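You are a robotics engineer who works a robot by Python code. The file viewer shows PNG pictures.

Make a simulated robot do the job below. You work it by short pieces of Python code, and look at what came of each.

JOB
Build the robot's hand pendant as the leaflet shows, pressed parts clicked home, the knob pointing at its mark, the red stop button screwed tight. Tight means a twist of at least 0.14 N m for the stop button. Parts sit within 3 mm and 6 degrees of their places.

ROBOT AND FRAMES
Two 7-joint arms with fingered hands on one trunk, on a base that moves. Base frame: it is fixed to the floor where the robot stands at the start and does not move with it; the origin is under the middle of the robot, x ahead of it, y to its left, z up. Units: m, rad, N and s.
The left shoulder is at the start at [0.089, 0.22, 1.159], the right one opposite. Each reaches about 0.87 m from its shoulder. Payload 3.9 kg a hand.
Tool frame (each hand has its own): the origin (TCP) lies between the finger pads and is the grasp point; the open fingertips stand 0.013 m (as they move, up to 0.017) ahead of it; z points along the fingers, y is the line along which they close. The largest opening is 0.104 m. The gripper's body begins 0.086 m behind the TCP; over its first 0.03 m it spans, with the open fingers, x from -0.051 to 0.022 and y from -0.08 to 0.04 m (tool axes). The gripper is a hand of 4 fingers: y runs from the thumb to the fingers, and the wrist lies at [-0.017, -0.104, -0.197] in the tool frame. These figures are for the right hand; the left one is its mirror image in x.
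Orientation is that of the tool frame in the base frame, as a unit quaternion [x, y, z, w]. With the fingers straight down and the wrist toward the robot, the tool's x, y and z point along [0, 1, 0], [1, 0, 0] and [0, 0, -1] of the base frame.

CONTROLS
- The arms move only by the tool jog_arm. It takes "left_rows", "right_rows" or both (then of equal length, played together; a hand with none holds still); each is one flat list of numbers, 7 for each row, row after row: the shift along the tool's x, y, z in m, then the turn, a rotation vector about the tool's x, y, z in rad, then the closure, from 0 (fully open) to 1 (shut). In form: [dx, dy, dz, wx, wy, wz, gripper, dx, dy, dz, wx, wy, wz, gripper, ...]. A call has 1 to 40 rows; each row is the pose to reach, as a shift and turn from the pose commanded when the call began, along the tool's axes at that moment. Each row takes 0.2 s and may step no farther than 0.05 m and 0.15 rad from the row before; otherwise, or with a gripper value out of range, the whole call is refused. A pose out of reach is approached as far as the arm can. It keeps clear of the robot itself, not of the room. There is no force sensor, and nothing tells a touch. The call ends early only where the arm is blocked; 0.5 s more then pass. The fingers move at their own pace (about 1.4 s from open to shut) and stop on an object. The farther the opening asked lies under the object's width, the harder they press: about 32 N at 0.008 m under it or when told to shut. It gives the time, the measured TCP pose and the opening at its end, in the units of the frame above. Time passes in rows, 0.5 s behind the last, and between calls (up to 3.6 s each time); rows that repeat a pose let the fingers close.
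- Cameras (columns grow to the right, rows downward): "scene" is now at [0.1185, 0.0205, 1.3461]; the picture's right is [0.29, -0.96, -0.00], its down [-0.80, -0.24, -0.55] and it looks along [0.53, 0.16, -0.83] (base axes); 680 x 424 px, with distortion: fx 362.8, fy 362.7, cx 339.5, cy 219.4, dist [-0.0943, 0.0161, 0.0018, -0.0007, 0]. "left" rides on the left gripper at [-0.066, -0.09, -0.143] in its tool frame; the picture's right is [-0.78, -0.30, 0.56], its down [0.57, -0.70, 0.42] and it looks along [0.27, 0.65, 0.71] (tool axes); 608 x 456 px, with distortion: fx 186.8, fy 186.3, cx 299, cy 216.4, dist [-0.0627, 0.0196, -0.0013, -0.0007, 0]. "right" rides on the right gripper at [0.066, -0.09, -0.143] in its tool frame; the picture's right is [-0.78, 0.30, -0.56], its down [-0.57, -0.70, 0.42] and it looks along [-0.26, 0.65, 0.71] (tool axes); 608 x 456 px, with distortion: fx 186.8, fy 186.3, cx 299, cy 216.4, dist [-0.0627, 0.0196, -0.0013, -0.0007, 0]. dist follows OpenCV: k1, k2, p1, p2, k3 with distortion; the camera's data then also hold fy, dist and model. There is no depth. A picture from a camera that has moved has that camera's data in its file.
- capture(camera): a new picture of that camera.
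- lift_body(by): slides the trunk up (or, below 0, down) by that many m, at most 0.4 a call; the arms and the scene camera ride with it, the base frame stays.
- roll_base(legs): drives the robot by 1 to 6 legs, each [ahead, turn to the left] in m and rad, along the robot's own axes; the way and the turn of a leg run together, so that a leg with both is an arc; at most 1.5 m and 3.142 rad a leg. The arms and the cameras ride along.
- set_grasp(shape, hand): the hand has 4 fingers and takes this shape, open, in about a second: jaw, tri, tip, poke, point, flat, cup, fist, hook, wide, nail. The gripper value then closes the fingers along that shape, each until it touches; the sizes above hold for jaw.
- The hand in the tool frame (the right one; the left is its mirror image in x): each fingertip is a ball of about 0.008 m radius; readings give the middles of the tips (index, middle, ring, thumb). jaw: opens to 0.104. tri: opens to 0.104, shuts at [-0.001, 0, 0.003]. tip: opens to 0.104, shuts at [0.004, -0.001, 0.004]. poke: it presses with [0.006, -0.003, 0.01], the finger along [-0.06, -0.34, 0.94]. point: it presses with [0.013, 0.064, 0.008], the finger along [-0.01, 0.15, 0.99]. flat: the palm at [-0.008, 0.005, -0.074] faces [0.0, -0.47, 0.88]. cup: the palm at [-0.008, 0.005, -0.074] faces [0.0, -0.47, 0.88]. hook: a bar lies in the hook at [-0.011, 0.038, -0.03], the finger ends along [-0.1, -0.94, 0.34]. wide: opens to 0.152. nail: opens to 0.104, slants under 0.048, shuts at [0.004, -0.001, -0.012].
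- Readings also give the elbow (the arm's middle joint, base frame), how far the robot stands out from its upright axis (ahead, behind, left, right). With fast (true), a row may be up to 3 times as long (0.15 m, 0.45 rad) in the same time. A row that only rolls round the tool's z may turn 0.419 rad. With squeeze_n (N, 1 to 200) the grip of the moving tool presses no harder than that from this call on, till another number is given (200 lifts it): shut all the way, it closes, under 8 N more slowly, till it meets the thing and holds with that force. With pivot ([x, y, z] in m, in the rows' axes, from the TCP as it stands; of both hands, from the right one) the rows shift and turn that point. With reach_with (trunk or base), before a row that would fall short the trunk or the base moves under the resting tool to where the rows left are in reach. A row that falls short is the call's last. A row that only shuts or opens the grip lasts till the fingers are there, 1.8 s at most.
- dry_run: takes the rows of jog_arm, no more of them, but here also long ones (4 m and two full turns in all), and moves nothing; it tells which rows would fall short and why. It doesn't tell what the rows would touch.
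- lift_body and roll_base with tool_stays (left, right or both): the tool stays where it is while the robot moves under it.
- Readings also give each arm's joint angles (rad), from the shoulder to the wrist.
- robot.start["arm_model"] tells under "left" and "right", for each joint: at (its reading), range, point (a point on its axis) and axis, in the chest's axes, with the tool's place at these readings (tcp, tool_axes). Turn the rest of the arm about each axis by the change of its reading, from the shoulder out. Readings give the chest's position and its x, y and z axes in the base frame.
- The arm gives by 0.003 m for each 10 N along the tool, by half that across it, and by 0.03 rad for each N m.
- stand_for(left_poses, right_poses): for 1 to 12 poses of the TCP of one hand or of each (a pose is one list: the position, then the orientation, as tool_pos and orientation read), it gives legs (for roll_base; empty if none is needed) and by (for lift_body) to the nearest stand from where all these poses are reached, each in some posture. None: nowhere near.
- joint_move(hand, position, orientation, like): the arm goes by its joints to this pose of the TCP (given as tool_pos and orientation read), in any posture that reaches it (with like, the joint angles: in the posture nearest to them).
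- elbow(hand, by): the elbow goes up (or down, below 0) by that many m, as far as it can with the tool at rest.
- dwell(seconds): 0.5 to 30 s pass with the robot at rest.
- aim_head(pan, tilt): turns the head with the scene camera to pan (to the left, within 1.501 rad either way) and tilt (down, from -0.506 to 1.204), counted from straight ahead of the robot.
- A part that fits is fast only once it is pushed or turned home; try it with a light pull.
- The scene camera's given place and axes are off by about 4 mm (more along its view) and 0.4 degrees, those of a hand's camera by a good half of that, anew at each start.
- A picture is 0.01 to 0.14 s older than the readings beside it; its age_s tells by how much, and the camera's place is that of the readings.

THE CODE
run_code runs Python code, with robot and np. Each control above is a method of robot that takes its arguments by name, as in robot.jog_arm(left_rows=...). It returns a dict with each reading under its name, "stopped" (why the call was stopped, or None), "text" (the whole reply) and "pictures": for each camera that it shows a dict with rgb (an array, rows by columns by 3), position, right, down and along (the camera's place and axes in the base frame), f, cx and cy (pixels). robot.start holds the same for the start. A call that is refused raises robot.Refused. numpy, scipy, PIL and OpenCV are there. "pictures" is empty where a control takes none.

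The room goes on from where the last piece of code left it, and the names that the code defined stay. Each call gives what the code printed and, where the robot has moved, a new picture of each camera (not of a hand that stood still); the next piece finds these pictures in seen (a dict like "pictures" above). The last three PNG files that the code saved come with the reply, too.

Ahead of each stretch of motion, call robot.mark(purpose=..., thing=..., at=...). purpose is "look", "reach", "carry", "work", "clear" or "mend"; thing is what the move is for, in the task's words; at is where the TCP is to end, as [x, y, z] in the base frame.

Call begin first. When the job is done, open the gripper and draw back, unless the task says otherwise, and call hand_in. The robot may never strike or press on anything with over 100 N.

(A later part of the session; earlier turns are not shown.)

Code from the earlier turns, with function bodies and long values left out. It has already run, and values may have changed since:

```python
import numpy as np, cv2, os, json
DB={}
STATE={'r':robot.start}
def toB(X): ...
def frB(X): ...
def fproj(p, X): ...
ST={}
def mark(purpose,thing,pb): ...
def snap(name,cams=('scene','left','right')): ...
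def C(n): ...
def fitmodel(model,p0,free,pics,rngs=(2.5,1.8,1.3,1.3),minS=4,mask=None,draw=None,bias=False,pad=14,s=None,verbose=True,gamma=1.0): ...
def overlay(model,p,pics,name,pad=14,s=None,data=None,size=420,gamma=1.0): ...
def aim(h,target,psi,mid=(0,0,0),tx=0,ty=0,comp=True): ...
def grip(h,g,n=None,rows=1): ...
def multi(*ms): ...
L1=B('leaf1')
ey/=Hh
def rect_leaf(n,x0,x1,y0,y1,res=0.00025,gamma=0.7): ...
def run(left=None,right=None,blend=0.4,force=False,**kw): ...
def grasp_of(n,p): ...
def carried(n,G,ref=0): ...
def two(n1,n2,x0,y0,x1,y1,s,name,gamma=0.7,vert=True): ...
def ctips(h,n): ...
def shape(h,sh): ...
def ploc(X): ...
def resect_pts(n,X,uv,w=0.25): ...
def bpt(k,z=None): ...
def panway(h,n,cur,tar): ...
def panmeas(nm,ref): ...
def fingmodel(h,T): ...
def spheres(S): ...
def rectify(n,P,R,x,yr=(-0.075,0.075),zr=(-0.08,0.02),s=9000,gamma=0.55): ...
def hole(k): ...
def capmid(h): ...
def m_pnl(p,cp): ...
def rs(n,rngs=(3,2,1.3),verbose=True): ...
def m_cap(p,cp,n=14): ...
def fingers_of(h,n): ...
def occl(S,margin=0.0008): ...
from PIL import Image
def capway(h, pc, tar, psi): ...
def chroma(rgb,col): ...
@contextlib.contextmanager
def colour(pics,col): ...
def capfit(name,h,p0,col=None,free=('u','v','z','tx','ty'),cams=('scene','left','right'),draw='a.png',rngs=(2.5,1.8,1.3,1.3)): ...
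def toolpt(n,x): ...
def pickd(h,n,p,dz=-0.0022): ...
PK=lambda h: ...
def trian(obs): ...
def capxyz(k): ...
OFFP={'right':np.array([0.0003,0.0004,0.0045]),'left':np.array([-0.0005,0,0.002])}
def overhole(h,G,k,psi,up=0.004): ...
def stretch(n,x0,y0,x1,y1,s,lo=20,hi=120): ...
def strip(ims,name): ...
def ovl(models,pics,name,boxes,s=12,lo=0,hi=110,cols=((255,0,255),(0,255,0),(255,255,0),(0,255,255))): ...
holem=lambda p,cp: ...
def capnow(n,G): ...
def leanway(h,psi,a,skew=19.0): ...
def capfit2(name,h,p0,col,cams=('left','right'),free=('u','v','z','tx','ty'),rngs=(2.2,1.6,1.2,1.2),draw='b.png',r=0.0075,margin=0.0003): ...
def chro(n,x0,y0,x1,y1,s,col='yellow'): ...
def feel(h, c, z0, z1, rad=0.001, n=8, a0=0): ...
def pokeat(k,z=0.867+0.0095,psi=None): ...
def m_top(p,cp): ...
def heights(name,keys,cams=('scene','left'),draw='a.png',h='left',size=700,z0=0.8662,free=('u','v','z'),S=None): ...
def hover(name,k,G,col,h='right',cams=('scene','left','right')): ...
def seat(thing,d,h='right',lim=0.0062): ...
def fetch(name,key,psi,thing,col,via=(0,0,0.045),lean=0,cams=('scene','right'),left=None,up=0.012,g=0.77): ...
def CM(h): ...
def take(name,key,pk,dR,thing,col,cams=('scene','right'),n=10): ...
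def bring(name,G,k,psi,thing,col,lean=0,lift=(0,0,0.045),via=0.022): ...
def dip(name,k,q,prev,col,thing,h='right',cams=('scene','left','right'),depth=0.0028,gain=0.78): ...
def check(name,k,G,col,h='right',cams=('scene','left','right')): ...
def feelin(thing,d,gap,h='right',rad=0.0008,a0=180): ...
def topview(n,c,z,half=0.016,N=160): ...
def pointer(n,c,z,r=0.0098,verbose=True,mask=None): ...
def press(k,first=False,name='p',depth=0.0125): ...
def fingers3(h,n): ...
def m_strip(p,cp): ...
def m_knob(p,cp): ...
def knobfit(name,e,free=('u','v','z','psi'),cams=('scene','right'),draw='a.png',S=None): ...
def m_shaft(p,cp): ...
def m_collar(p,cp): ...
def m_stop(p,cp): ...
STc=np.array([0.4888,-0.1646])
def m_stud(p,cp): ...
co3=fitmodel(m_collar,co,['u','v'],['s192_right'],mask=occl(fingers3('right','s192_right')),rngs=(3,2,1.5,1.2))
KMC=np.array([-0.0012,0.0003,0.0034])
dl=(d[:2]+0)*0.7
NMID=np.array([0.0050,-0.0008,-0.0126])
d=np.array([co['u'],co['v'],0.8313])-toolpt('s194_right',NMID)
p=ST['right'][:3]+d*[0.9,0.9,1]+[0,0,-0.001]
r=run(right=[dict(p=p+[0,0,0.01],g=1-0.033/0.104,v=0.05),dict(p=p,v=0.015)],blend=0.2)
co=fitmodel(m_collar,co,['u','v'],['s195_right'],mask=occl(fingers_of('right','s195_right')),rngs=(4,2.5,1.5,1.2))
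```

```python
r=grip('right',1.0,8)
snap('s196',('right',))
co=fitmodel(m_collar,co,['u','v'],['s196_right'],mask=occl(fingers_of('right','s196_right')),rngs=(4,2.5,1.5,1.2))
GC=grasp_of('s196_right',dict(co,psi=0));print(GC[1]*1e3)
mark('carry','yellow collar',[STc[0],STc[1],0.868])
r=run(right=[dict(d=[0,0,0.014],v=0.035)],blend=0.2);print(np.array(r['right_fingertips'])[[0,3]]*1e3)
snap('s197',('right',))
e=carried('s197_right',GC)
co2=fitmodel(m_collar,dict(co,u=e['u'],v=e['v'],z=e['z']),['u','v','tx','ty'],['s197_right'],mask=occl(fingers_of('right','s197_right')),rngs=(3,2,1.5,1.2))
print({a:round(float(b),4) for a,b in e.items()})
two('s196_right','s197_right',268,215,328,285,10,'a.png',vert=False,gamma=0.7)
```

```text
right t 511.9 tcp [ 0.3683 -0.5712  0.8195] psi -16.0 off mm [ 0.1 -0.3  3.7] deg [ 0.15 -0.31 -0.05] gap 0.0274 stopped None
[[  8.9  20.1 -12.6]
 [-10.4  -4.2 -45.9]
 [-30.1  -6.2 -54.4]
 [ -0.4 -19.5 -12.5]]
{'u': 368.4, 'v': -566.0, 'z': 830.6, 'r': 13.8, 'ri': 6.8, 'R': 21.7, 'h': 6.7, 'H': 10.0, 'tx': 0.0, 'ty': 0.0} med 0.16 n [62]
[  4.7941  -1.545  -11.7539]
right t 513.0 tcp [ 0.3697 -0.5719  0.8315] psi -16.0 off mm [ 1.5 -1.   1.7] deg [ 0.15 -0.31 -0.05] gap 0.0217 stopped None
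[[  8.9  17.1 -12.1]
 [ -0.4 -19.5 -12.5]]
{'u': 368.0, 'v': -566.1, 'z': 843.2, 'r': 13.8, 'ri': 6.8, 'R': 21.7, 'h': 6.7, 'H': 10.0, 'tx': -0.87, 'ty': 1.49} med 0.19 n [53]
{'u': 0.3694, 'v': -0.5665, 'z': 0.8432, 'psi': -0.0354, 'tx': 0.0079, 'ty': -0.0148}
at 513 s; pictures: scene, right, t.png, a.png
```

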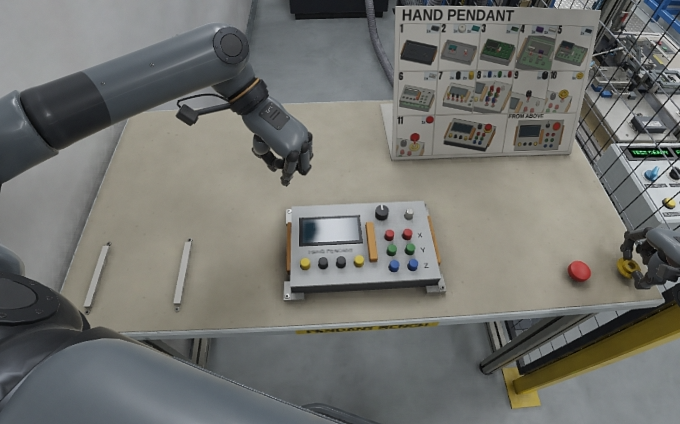

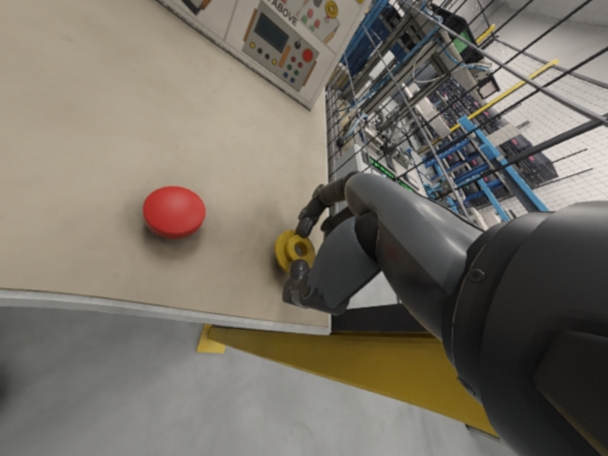

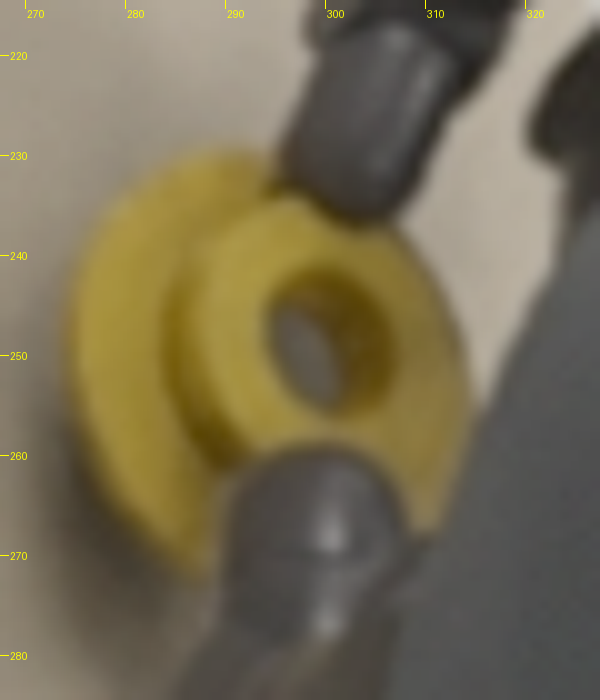

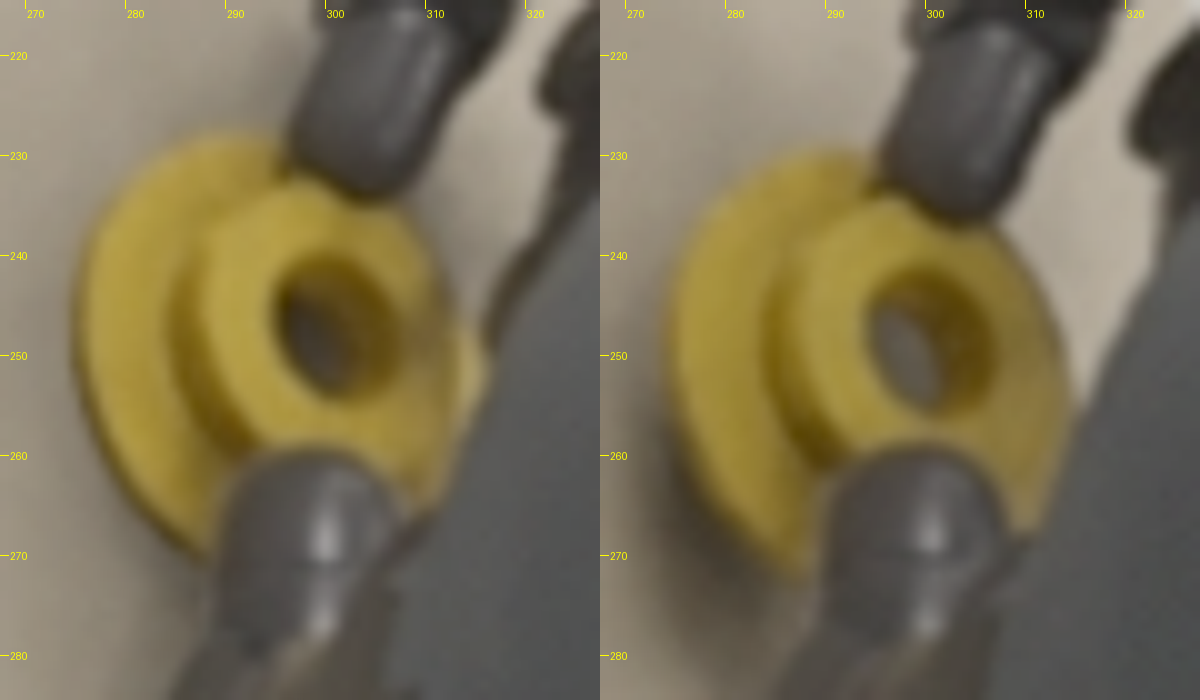

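```python
GC=grasp_of('s197_right',dict(co2,psi=0,tx=0,ty=0));print(GC[1]*1e3)
STc=np.array([0.4889,-0.1647])
p1=aim('right',[STc[0],STc[1],0.8687+0.0035+0.010],35,GC[1],comp=False)-OFFP['right']
mark('carry','yellow collar',p1)
r=run(right=[dict(d=[0,0.006,0.04],v=0.1),dict(p=p1+[-0.01,-0.04,0.014],psi=32,v=0.17),dict(p=p1+[0,0,0.01],psi=35,v=0.1),dict(p=p1,v=0.04)],blend=0.6)
print(np.array(r['right_fingertips'])[[0,3]]*1e3)
snap('s198')
for c in('scene','left','right'): rs('s198_'+c)
e=carried('s198_right',GC);print({a:round(float(b),4) for a,b in e.items()})
mk=occl(fingers_of('right','s198_right'))
c0=dict(co,u=e['u'],v=e['v'],z=e['z'])
cq=fitmodel(m_collar,c0,['u','v','z','tx','ty'],['s198_scene','s198_right'],mask=mk,rngs=(3,2,1.5,1.2))
cq2=fitmodel(m_collar,c0,['u','v','tx','ty'],['s198_scene','s198_right'],mask=mk,rngs=(3,2,1.5,1.2))
overlay(m_collar,cq,['s198_scene','s198_left','s198_right'],'a.png',size=480,gamma=0.7)
```

```text
[  4.7812  -3.0587 -11.7583]
right t 517.3 tcp [ 0.4935 -0.1684  0.8696] psi 35.1 off mm [-1.4 -1.   2.7] deg [ 0.18 -0.14  0.14] gap 0.0213 stopped None
[[  8.9  17.1 -12.1]
 [ -0.4 -19.5 -12.5]]
resect s198_scene [-0.5 -0.3 -0.1 -0.8 -1.  -0.8] n 125 med 0.10
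resect s198_left [ 0.5 -0.  -0.4  0.2  1.6 -2.2] n 113 med 0.11
resect s198_right [-1.1 -1.  -0.3  2.7 -0.1 -0.6] n 112 med 0.11
{'u': 0.4878, 'v': -0.1642, 'z': 0.8824, 'psi': 51.2105, 'tx': 0.0272, 'ty': -0.1522}
{'u': 490.5, 'v': -163.9, 'z': 879.9, 'r': 13.8, 'ri': 6.8, 'R': 21.7, 'h': 6.7, 'H': 10.0, 'tx': -2.72, 'ty': 1.63} med 0.22 n [63, 55]
{'u': 488.2, 'v': -164.0, 'z': 882.4, 'r': 13.8, 'ri': 6.8, 'R': 21.7, 'h': 6.7, 'H': 10.0, 'tx': -3.33, 'ty': 1.23} med 0.30 n [60, 50]
at 517 s; pictures: scene, right, a.png
```

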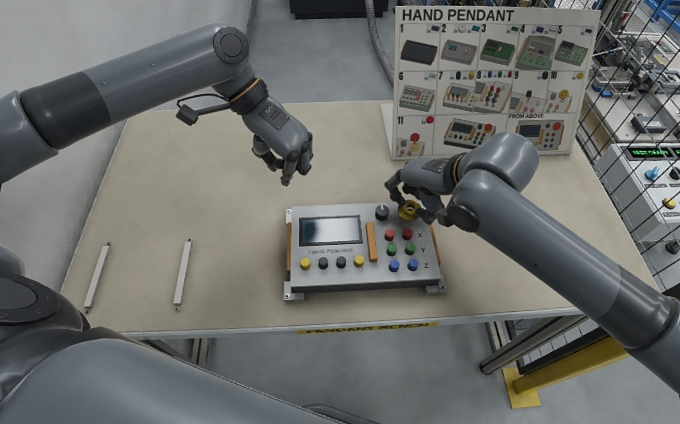

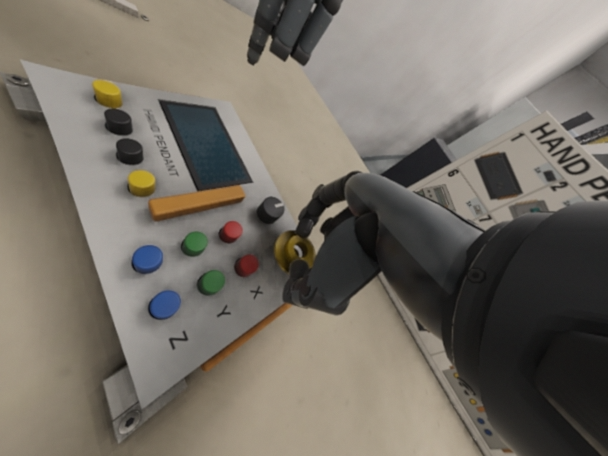

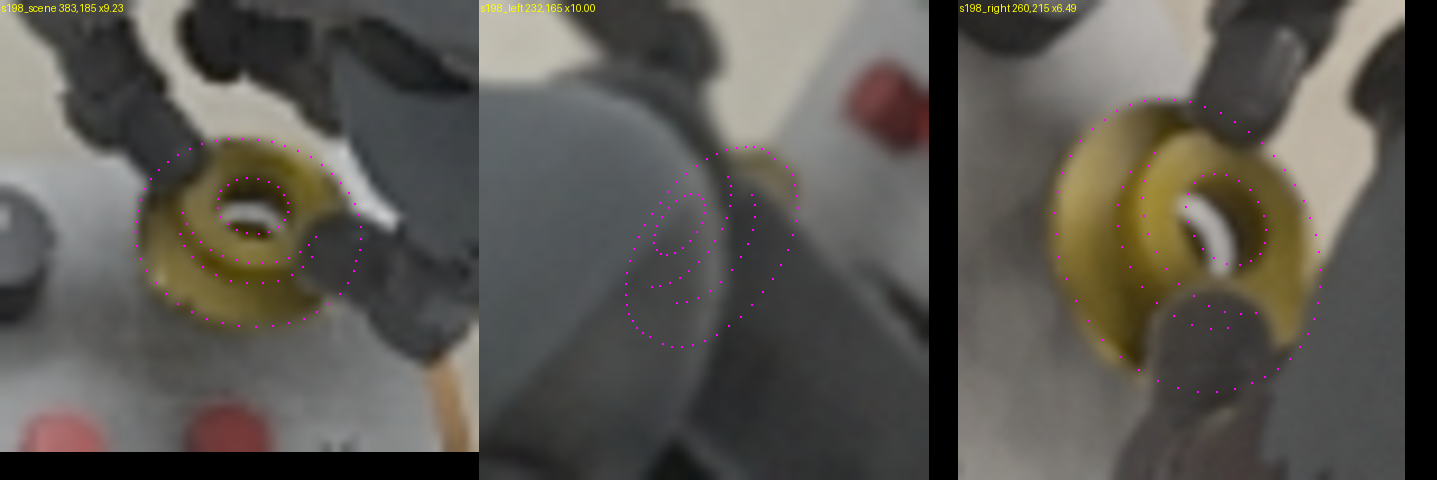

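```python
import inspect
snap('s199',('scene','right'))
print([k for k in DB if k.startswith('s199')])
```

```text
['s199_scene', 's199_right']
at 517 s; pictures: none, as the robot has not moved
```

```python
for n in ('s199_scene','s199_right'): rs(n)
print(carried('s199_right',GC))
cc=dict(co,u=0.489,v=-0.164,z=0.881)
sd=dict(u=STc[0],v=STc[1],z=0.8685,r=0.0058,rs=0.0065,tx=0,ty=0)
try:
    overlay(m_collar,cc,['s199_scene','s199_right'],'a.png',pad=25,size=600,gamma=0.8)
except Exception as e: print(e)
Image.fromarray(DB['s199_scene']['rgb']).resize((1360,848)).save('b.png')
Image.fromarray(DB['s199_right']['rgb']).resize((1216,912)).save('c.png')
```

```text
resect s199_scene [-0.5 -0.3 -0.1 -0.7 -1.  -0.7] n 125 med 0.10
resect s199_right [-1.3 -0.8 -0.3  3.5  0.2 -0. ] n 112 med 0.10
{'u': np.float64(0.4878061767936177), 'v': np.float64(-0.164197817487464), 'z': np.float64(0.8823201151621685), 'psi': np.float64(51.2029860282737), 'tx': np.float64(0.07607249526027515), 'ty': np.float64(-0.18369364438761984)}
at 517 s; pictures: a.png, b.png, c.png
```

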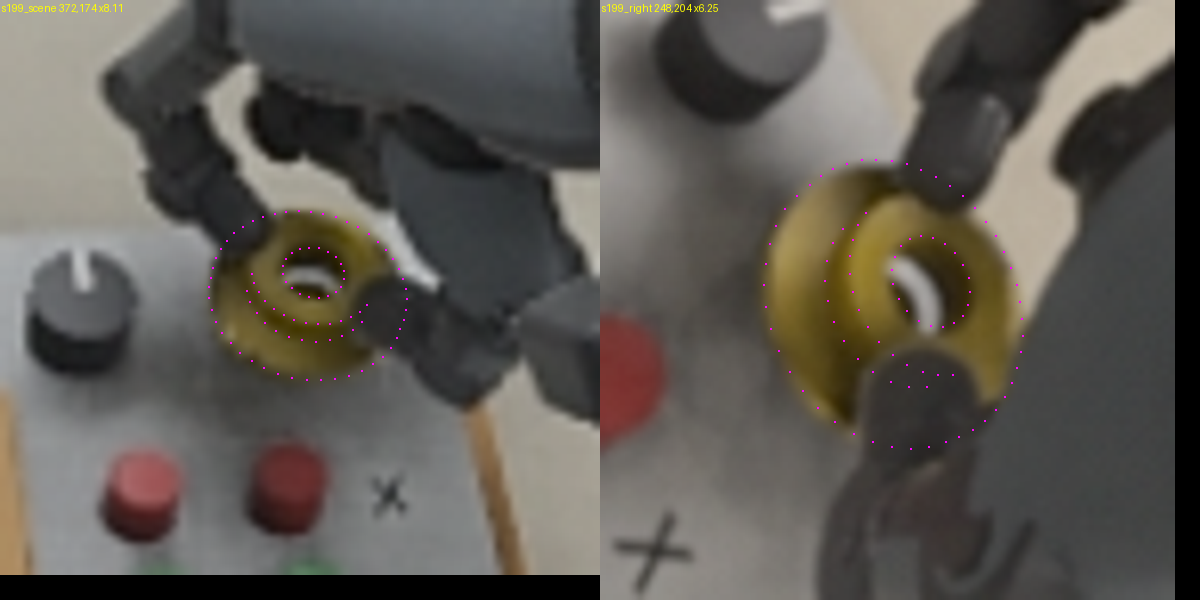

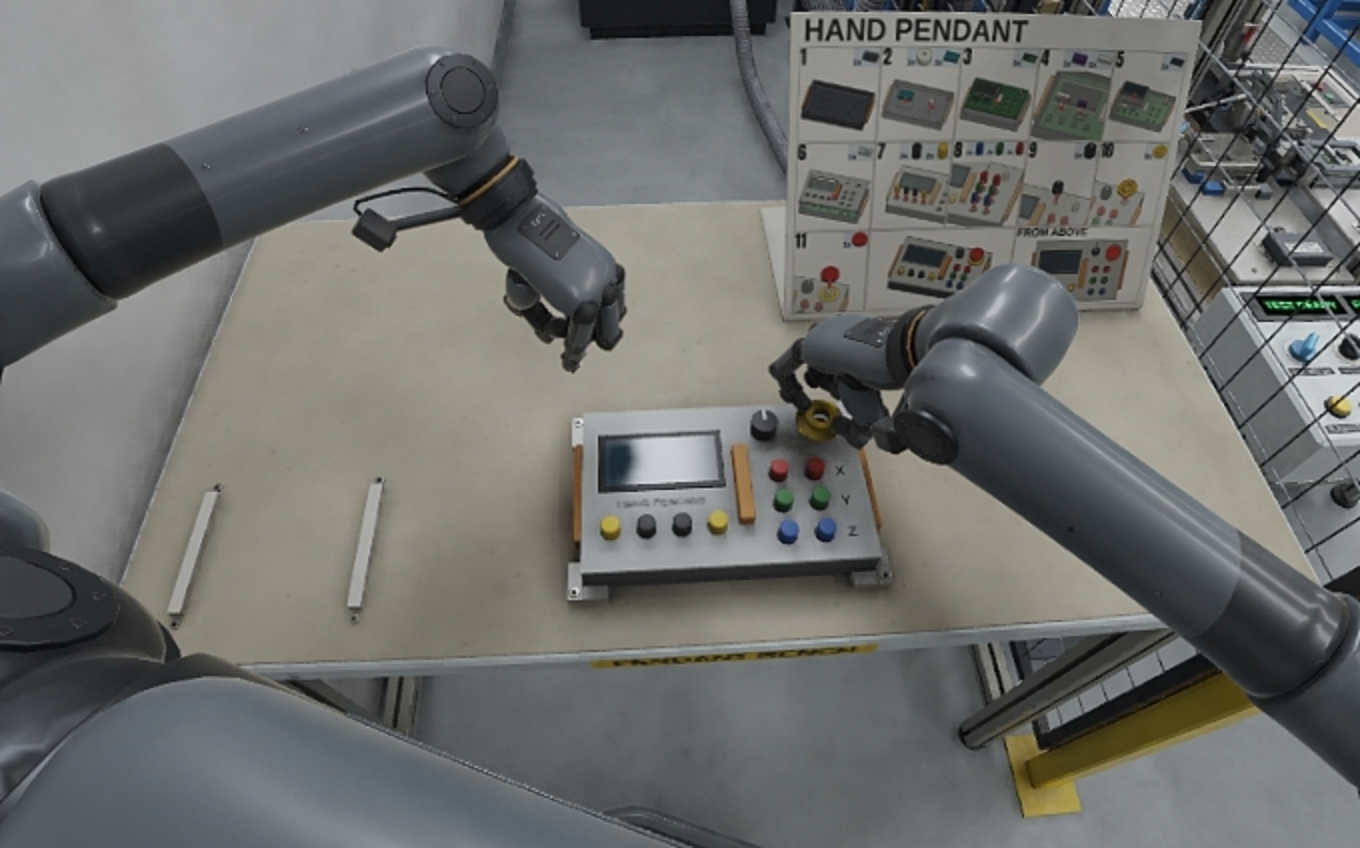

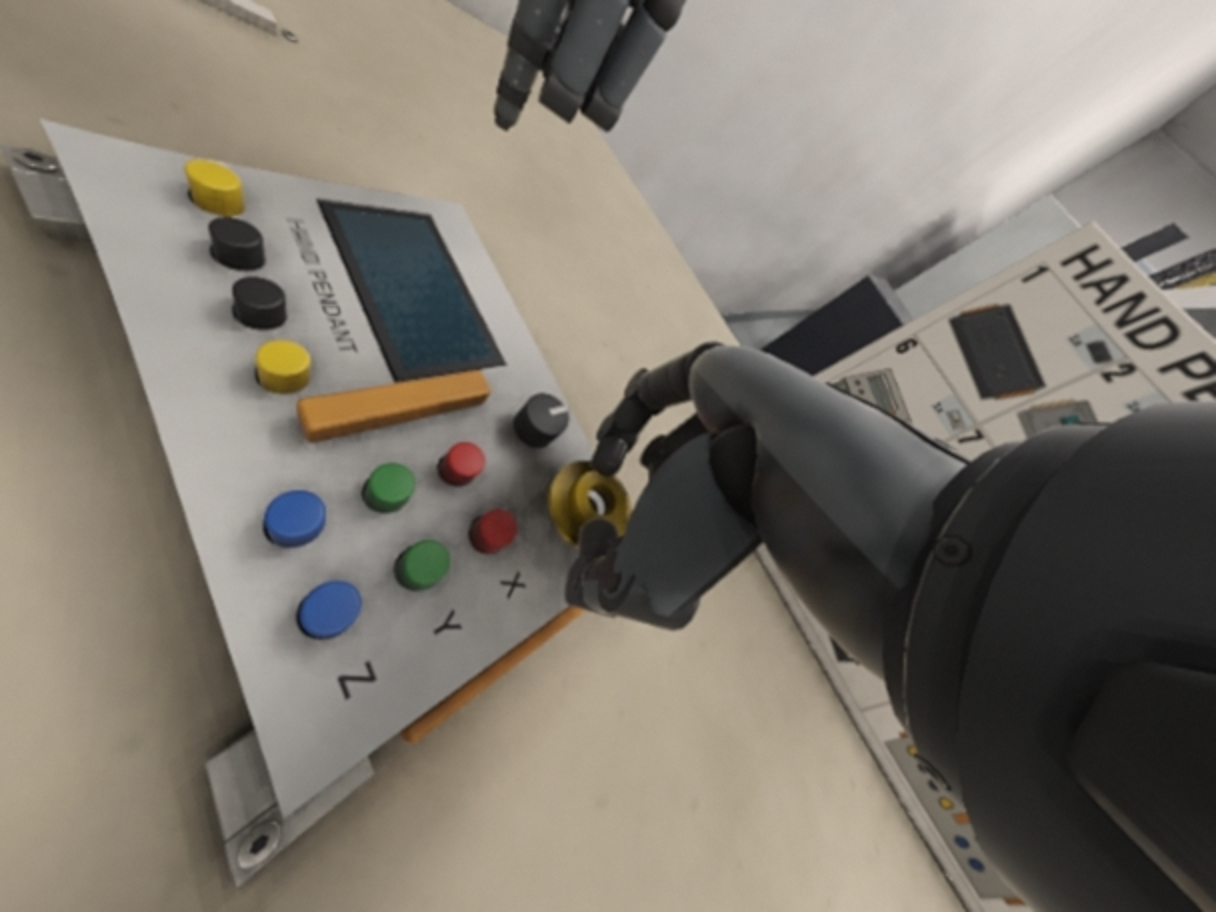

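```python
p0=ST['right'][:3].copy()
c=p0[:2]+[0.0001,-0.0006]
mark('carry','yellow collar',np.r_[c,p0[2]-0.017])
r=run(right=[dict(p=[c[0],c[1],p0[2]-0.002],v=0.01),dict(p=[c[0],c[1],p0[2]-0.007],v=0.01)],blend=0.2)
snap('s200',('scene','right'))
for n in ('s200_scene','s200_right'): rs(n)
e=carried('s200_right',GC);print(e)
overlay(m_collar,dict(co,u=e['u']+0.001,v=e['v'],z=e['z']-0.001),['s200_scene','s200_right'],'a.png',pad=25,size=600,gamma=0.8)
```

```text
right t 518.6 tcp [ 0.4927 -0.1681  0.8644] psi 35.1 off mm [-2.2 -0.1  4.5] deg [ 0.27 -0.21  0.14] gap 0.0211 stopped None
resect s200_scene [-0.5 -0.2 -0.1 -0.6 -1.  -1.1] n 127 med 0.19
resect s200_right [-1.1 -1.6  0.2  0.7  0.3 -0.9] n 110 med 0.10
{'u': np.float64(0.48776704399000603), 'v': np.float64(-0.1644066888869314), 'z': np.float64(0.8757554917041623), 'psi': np.float64(51.24056948394974), 'tx': np.float64(-0.030222111134119968), 'ty': np.float64(-0.1755459751732448)}
at 519 s; pictures: scene, right, a.png
```

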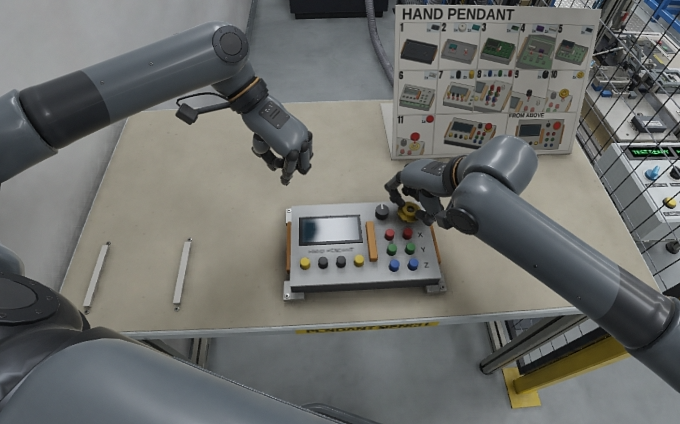

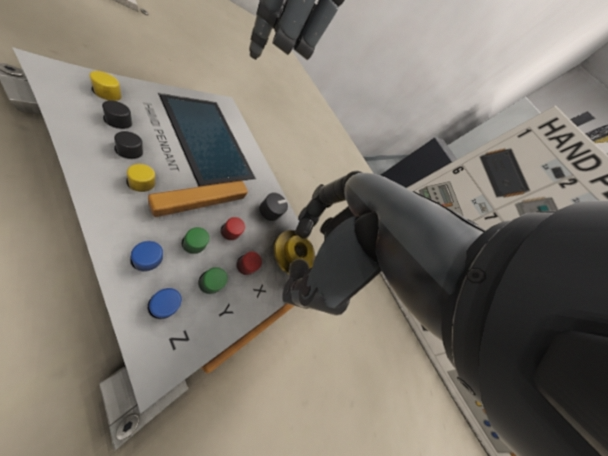

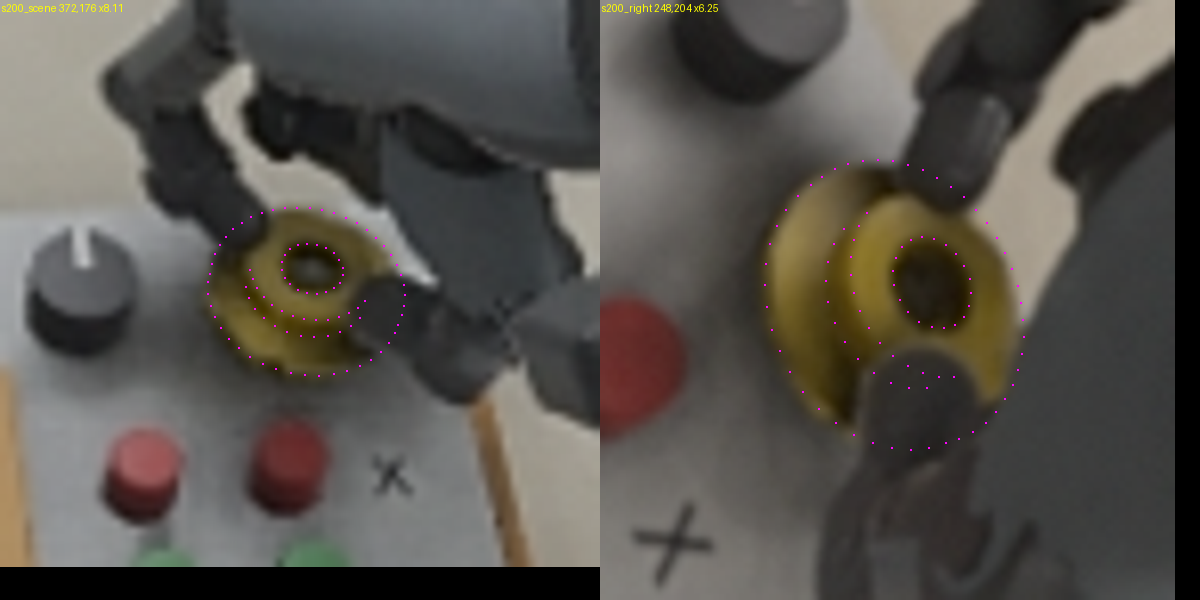

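```python
r=run(right=[dict(d=[0,0,-0.0118],v=0.012)],blend=0.2)
snap('s201',('scene','right'))
for n in ('s201_scene','s201_right'): rs(n)
e=carried('s201_right',GC);print(e)
overlay(m_collar,dict(co,u=STc[0],v=STc[1],z=0.8636),['s201_scene','s201_right'],'a.png',pad=25,size=600,gamma=0.8)
```

```text
right t 520.0 tcp [ 0.4936 -0.1686  0.8538] psi 35.1 off mm [-1.3 -0.7  5.7] deg [ 0.27 -0.21  0.14] gap 0.0212 stopped None
resect s201_scene [-0.5 -0.3 -0.  -0.8 -1.  -0.6] n 123 med 0.19
resect s201_right [-1.7 -0.7  0.2  0.7  0.6 -0.8] n 107 med 0.10
{'u': np.float64(0.48774467272498495), 'v': np.float64(-0.16453129610219522), 'z': np.float64(0.8657692331248864), 'psi': np.float64(51.22434097292157), 'tx': np.float64(-0.014931898671480827), 'ty': np.float64(-0.23058389886886899)}
at 520 s; pictures: scene, right, a.png
```

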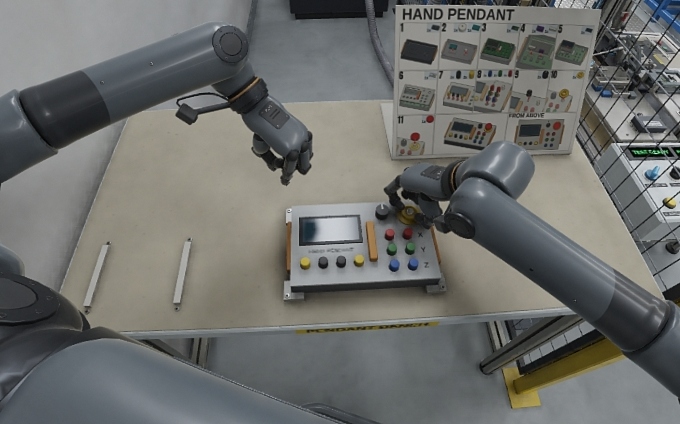

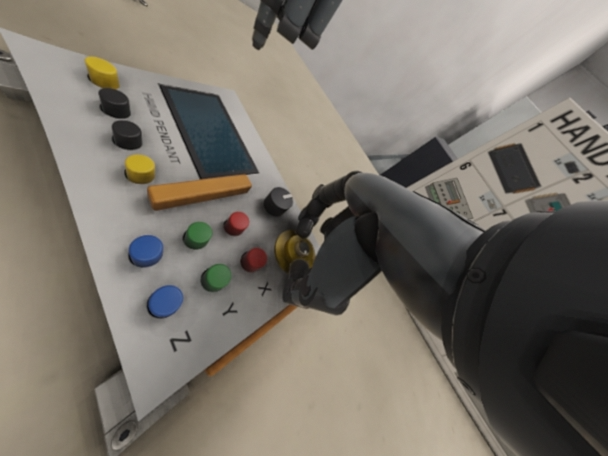

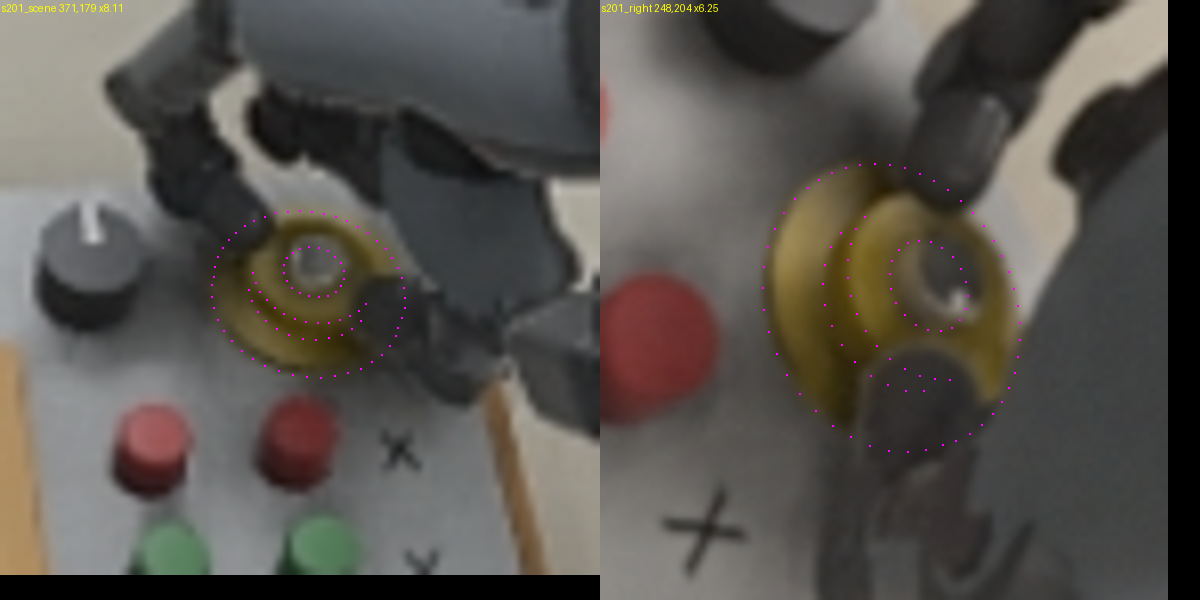

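```python
pics=['s201_scene','s201_right']
S_=fingers_of('right','s201_right')
try:
    mk=occl(S_)
    e=fitmodel(m_collar,dict(co,u=STc[0],v=STc[1],z=0.8642),['u','v','z'],pics,rngs=(1.8,1.3,1.0),mask=mk,draw='a.png',pad=20)
    e=fitmodel(m_collar,e,['u','v','z','tx','ty'],pics,rngs=(1.3,1.0),mask=mk)
except Exception as ex: print(ex)
print([k for k in DB if 'leaf' in k.lower()])
```

```text
{'u': 489.7, 'v': -164.5, 'z': 862.7, 'r': 13.8, 'ri': 6.8, 'R': 21.7, 'h': 6.7, 'H': 10.0, 'tx': 0.0, 'ty': 0.0} med 0.23 n [46, 45]
{'u': 489.3, 'v': -164.6, 'z': 863.1, 'r': 13.8, 'ri': 6.8, 'R': 21.7, 'h': 6.7, 'H': 10.0, 'tx': 2.48, 'ty': 1.11} med 0.21 n [47, 46]
[]
at 520 s; pictures: a.png
```

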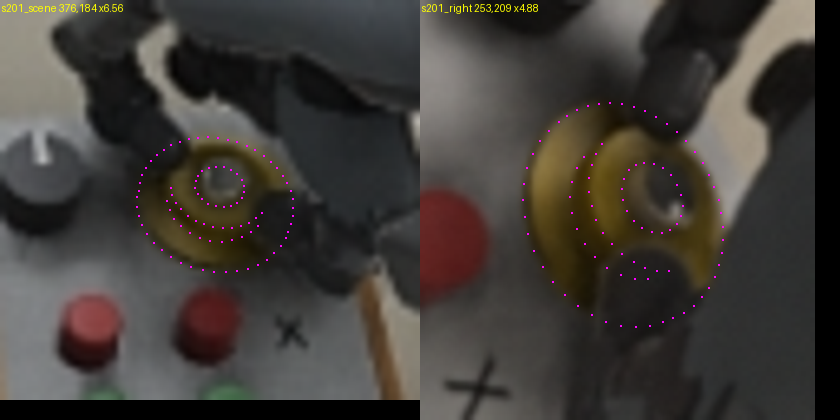

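```python
import os
print(sorted(os.listdir('.')))
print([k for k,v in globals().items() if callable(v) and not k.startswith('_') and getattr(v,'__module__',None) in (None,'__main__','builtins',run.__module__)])
```

```text
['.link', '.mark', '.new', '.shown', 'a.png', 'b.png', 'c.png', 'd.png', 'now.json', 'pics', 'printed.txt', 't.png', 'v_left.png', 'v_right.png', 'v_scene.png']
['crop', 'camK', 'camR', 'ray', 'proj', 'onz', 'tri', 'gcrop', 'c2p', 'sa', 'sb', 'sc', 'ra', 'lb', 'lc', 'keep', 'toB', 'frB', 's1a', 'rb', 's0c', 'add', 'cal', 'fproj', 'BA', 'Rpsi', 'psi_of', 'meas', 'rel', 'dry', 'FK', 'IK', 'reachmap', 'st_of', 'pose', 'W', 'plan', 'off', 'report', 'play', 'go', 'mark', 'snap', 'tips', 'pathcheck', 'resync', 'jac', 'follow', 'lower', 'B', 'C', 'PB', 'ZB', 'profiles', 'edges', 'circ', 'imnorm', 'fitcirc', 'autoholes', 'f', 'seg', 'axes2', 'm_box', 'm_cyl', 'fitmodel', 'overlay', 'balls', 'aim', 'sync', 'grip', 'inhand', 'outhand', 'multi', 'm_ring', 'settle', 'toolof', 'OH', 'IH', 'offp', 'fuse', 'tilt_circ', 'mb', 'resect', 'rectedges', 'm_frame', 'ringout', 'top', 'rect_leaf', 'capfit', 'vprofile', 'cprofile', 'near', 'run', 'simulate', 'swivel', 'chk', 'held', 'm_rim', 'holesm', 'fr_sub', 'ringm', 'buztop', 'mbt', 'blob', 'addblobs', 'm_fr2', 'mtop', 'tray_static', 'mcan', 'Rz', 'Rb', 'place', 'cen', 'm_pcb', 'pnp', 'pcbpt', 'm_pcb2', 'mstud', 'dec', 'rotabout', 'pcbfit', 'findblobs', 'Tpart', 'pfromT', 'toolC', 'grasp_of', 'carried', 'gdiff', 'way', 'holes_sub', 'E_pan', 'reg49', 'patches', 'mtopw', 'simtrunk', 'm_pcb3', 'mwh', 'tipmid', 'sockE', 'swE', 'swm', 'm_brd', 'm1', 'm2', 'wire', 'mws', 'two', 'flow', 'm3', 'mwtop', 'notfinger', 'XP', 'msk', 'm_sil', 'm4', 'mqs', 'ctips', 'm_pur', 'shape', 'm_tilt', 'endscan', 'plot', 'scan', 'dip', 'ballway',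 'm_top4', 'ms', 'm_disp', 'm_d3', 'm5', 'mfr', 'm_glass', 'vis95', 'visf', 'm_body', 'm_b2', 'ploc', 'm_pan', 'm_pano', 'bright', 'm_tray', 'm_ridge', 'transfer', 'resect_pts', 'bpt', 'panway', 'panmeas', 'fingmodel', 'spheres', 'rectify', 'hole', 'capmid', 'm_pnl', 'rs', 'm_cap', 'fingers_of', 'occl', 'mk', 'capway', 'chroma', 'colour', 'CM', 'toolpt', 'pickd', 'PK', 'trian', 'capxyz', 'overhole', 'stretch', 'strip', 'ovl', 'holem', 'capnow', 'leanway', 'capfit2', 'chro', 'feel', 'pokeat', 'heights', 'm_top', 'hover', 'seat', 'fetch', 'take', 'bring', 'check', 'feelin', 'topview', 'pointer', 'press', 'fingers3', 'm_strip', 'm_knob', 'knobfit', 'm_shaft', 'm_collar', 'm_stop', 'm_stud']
at 520 s; pictures: none, as the robot has not moved
```

```python
print(L1,ex,ey)
n='s201_scene'
# find leaflet coordinates of picture points
def leafxy(n,px):
    cam=C(n);o=toB(cam['position']);
    from scipy.optimize import least_squares as ls
    f=ls(lambda x:fproj(cam,frB((L1+x[0]*ex+x[1]*ey)[None]))[0]-px,[0,0]);return f.x
print(leafxy(n,[396,8]),leafxy(n,[572,152]),leafxy(n,[395,155]))
a=leafxy(n,[396,5]);b=leafxy(n,[575,155])
im=rect_leaf(n,min(a[0],b[0])-0.005,max(a[0],b[0])+0.01,min(a[1],b[1])-0.005,max(a[1],b[1])+0.005,res=0.00025)
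Image.fromarray(im).save('a.png');print(im.shape)
```

```text
[ 0.659  -0.1596  0.8224] [ 0.0157 -0.9999  0.0002] [0.4674 0.0075 0.884 ]
[-0.0003  0.2939] [0.4228 0.0015] [0.007  0.0082]
(1260, 1793, 3)
at 520 s; pictures: a.png
```

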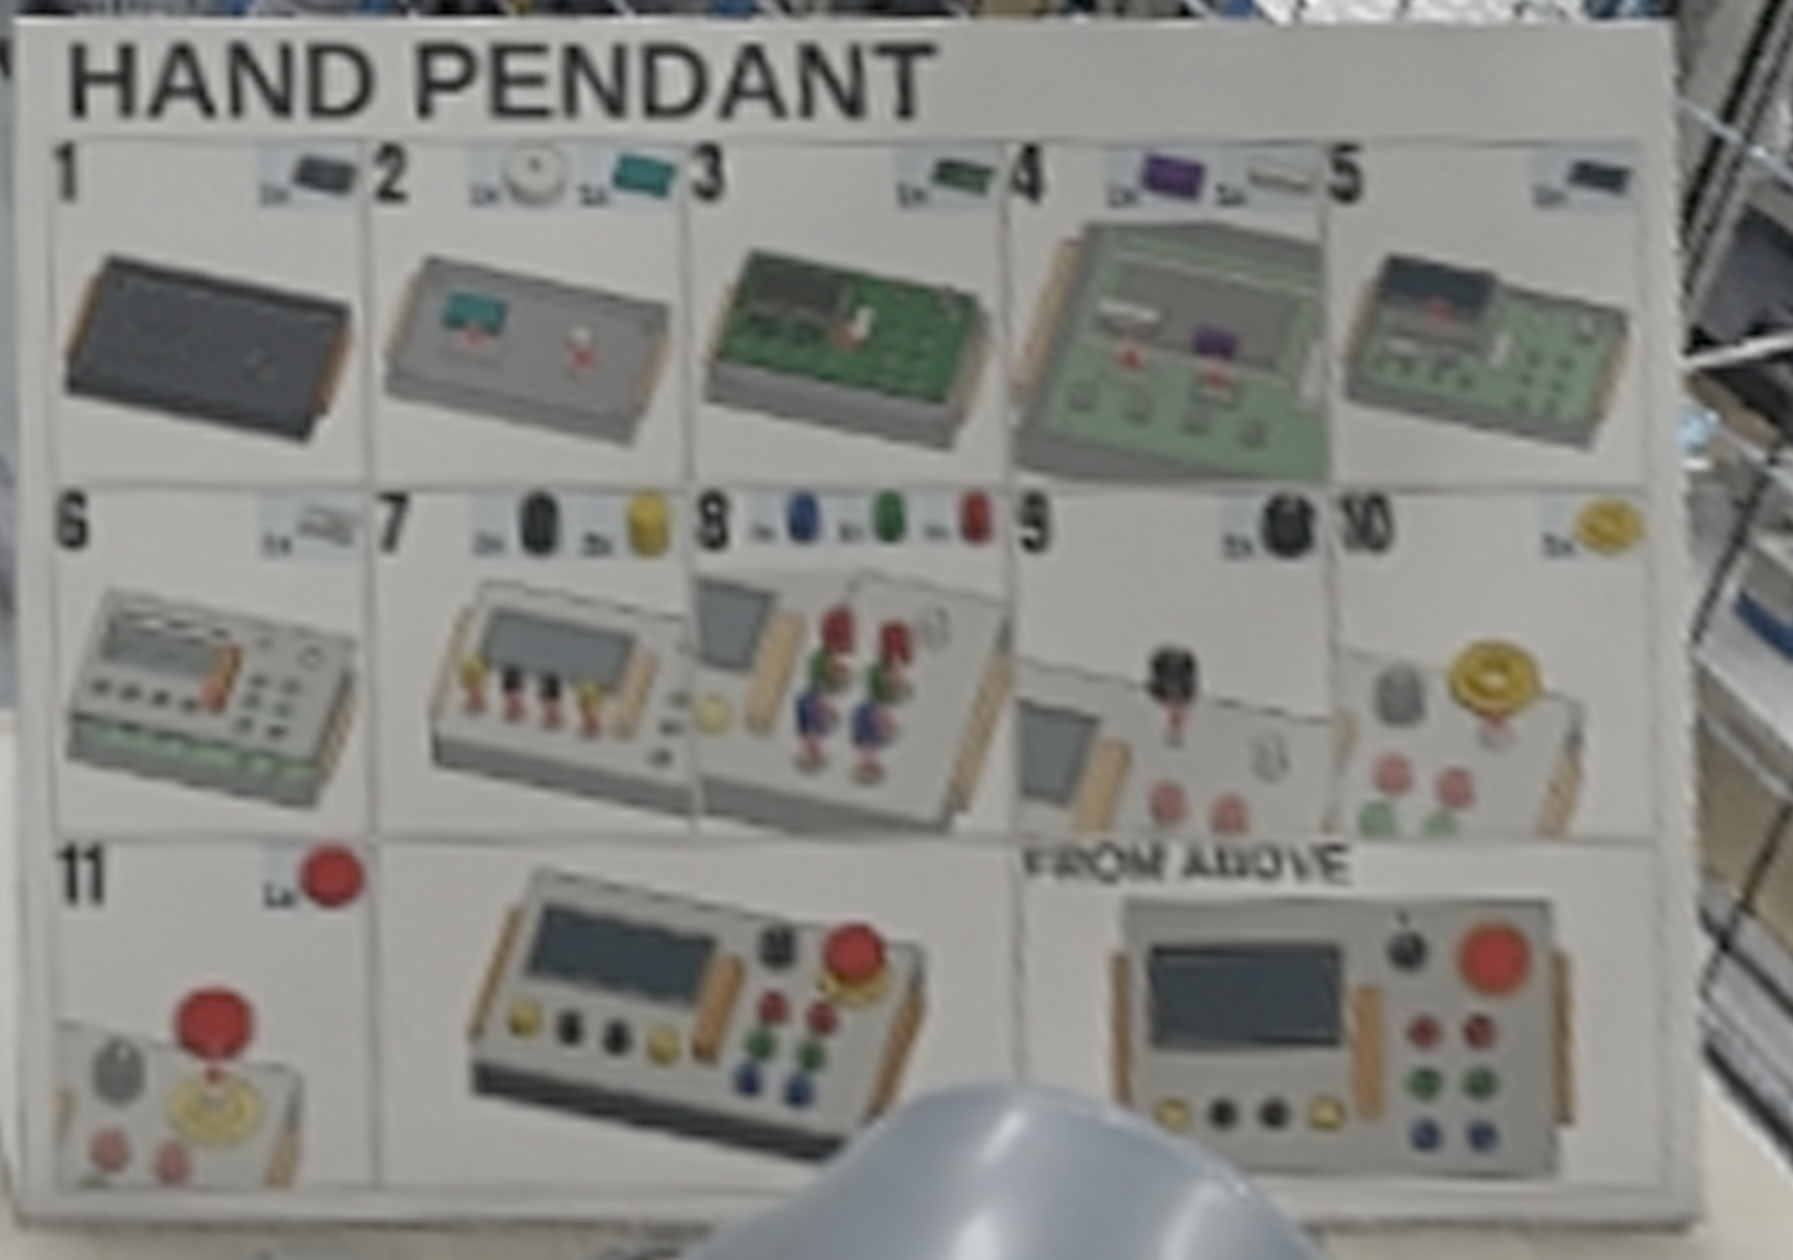

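```python
p0=ST['right'][:3].copy()
mark('work','yellow collar',p0+[0,0,-0.004])
r=run(right=[dict(d=[0,0,-0.005],v=0.01)],blend=0.2)
snap('s202',('scene','right'))
for n in ('s202_scene','s202_right'): rs(n)
print(carried('s202_right',GC))
pics=['s202_scene','s202_right'];mk=occl(fingers_of('right','s202_right'))
e=fitmodel(m_collar,dict(co,u=STc[0],v=STc[1],z=0.8632),['u','v','z'],pics,rngs=(1.8,1.3,1.0),mask=mk,draw='a.png',pad=20)
e=fitmodel(m_collar,e,['u','v','z','tx','ty'],pics,rngs=(1.3,1.0),mask=mk)
two('s201_scene','s202_scene',370,185,445,245,9,'b.png',vert=False)
```

```text
right t 521.0 tcp [ 0.4938 -0.1676  0.8524] psi 35.1 off mm [-1.2  0.3  9.3] deg [ 0.36 -0.28  0.14] gap 0.0223 stopped None
resect s202_scene [-0.4 -0.3 -0.1 -0.8 -1.3 -1.1] n 123 med 0.19
resect s202_right [-0.9 -0.9 -1.1  2.3  0.8 -0. ] n 108 med 0.10
{'u': np.float64(0.48773851100893567), 'v': np.float64(-0.16448410184196552), 'z': np.float64(0.8647058981012391), 'psi': np.float64(51.26334570147162), 'tx': np.float64(0.10650414008898113), 'ty': np.float64(-0.4335737737759859)}
{'u': 489.6, 'v': -164.8, 'z': 862.5, 'r': 13.8, 'ri': 6.8, 'R': 21.7, 'h': 6.7, 'H': 10.0, 'tx': 0.0, 'ty': 0.0} med 0.21 n [52, 42]
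{'u': 489.5, 'v': -164.7, 'z': 862.7, 'r': 13.8, 'ri': 6.8, 'R': 21.7, 'h': 6.7, 'H': 10.0, 'tx': 3.33, 'ty': 0.19} med 0.17 n [57, 41]
at 521 s; pictures: scene, a.png, t.png, b.png
```

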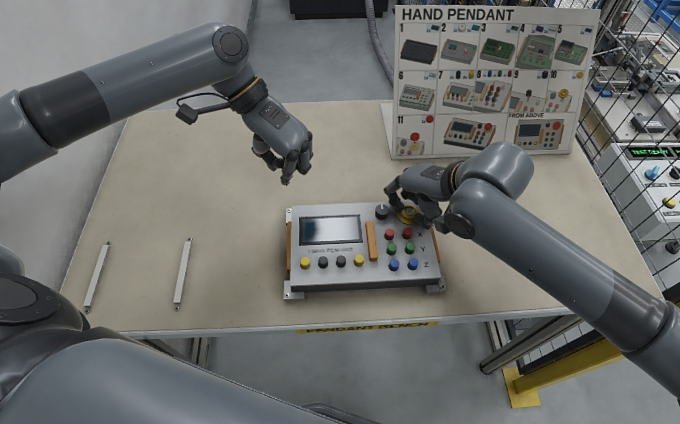

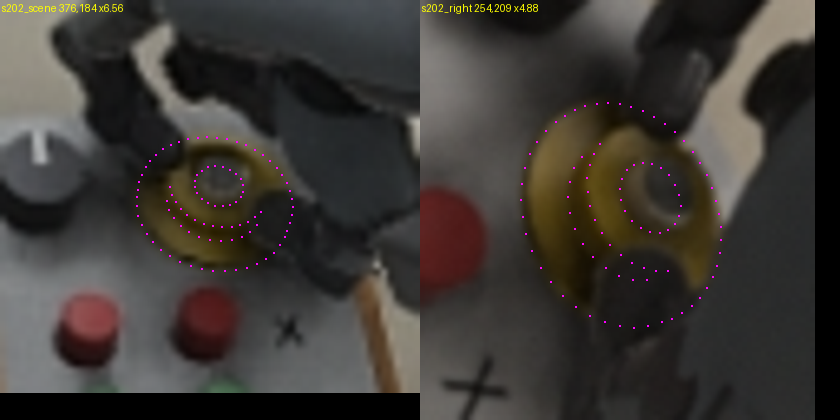

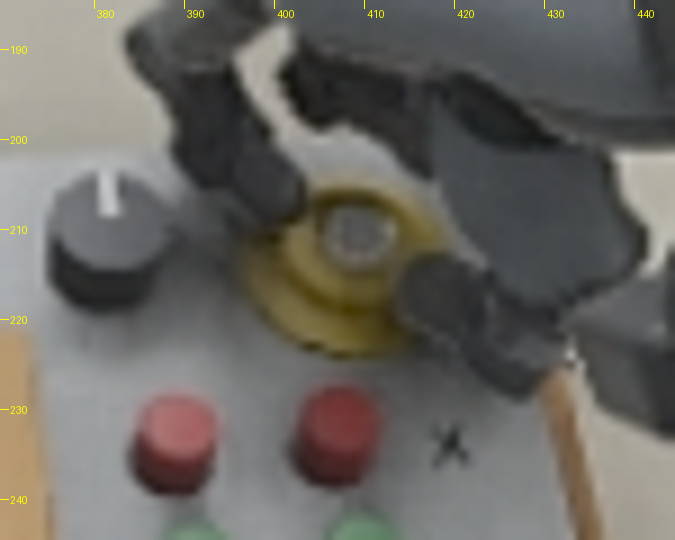

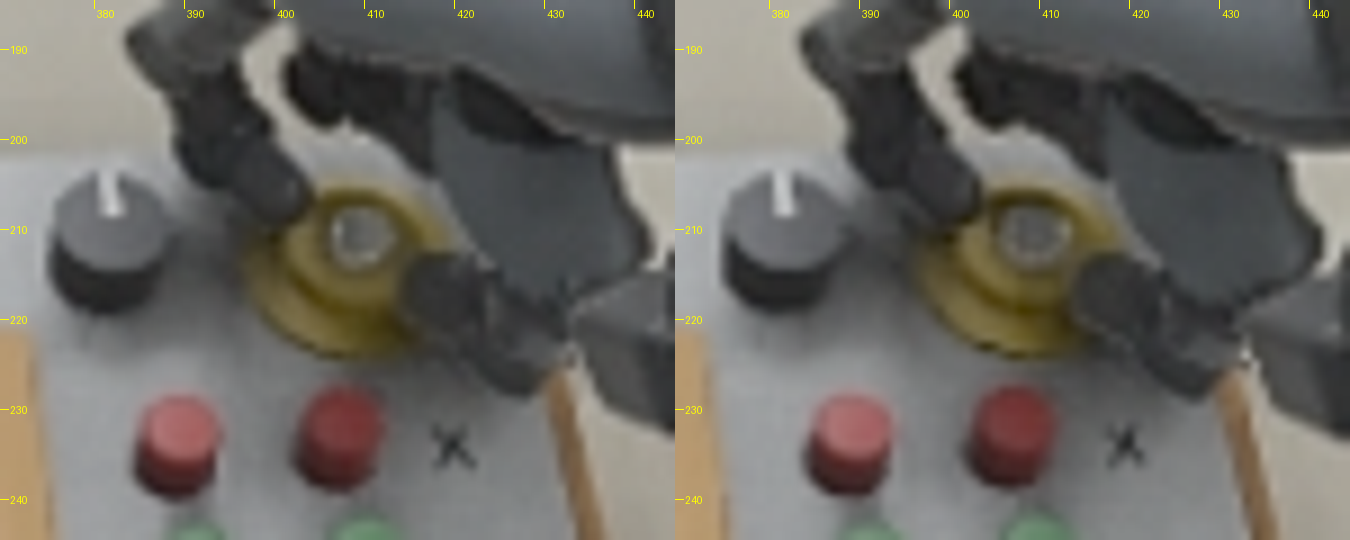

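```python
print(np.array(STATE['r']['right_fingertips'])*1e3)
print(ctips('right','s202_right')*1e3)
print(STATE['r']['right_joints'] if 'right_joints' in STATE['r'] else STATE['r'].keys())
```

```text
[[  8.9  17.1 -12.1]
 [-11.   -3.1 -57.8]
 [-30.1  -5.  -63.4]
 [  0.6 -19.8 -14.5]]
[[ 501.8318 -149.4998  865.2593]
 [ 496.4707 -177.7398  910.7159]
 [ 505.8898 -194.4821  916.2615]
 [ 476.4511 -177.5719  867.2702]]
dict_keys(['stopped', 'text', 'time_s', 'left_tool_pos', 'left_orientation', 'left_finger_gap', 'left_shape', 'left_fingertips', 'left_joint angles', 'left_elbow', 'right_tool_pos', 'right_orientation', 'right_finger_gap', 'right_shape', 'right_fingertips', 'right_joint angles', 'right_elbow', "right joints allow a turn about the tool's z of", 'trunk travel left (down, up)', 'robot x, y, heading', 'stands out', 'chest position', 'chest axes', 'head pan, tilt', 'pictures'])
at 521 s; pictures: none, as the robot has not moved
```

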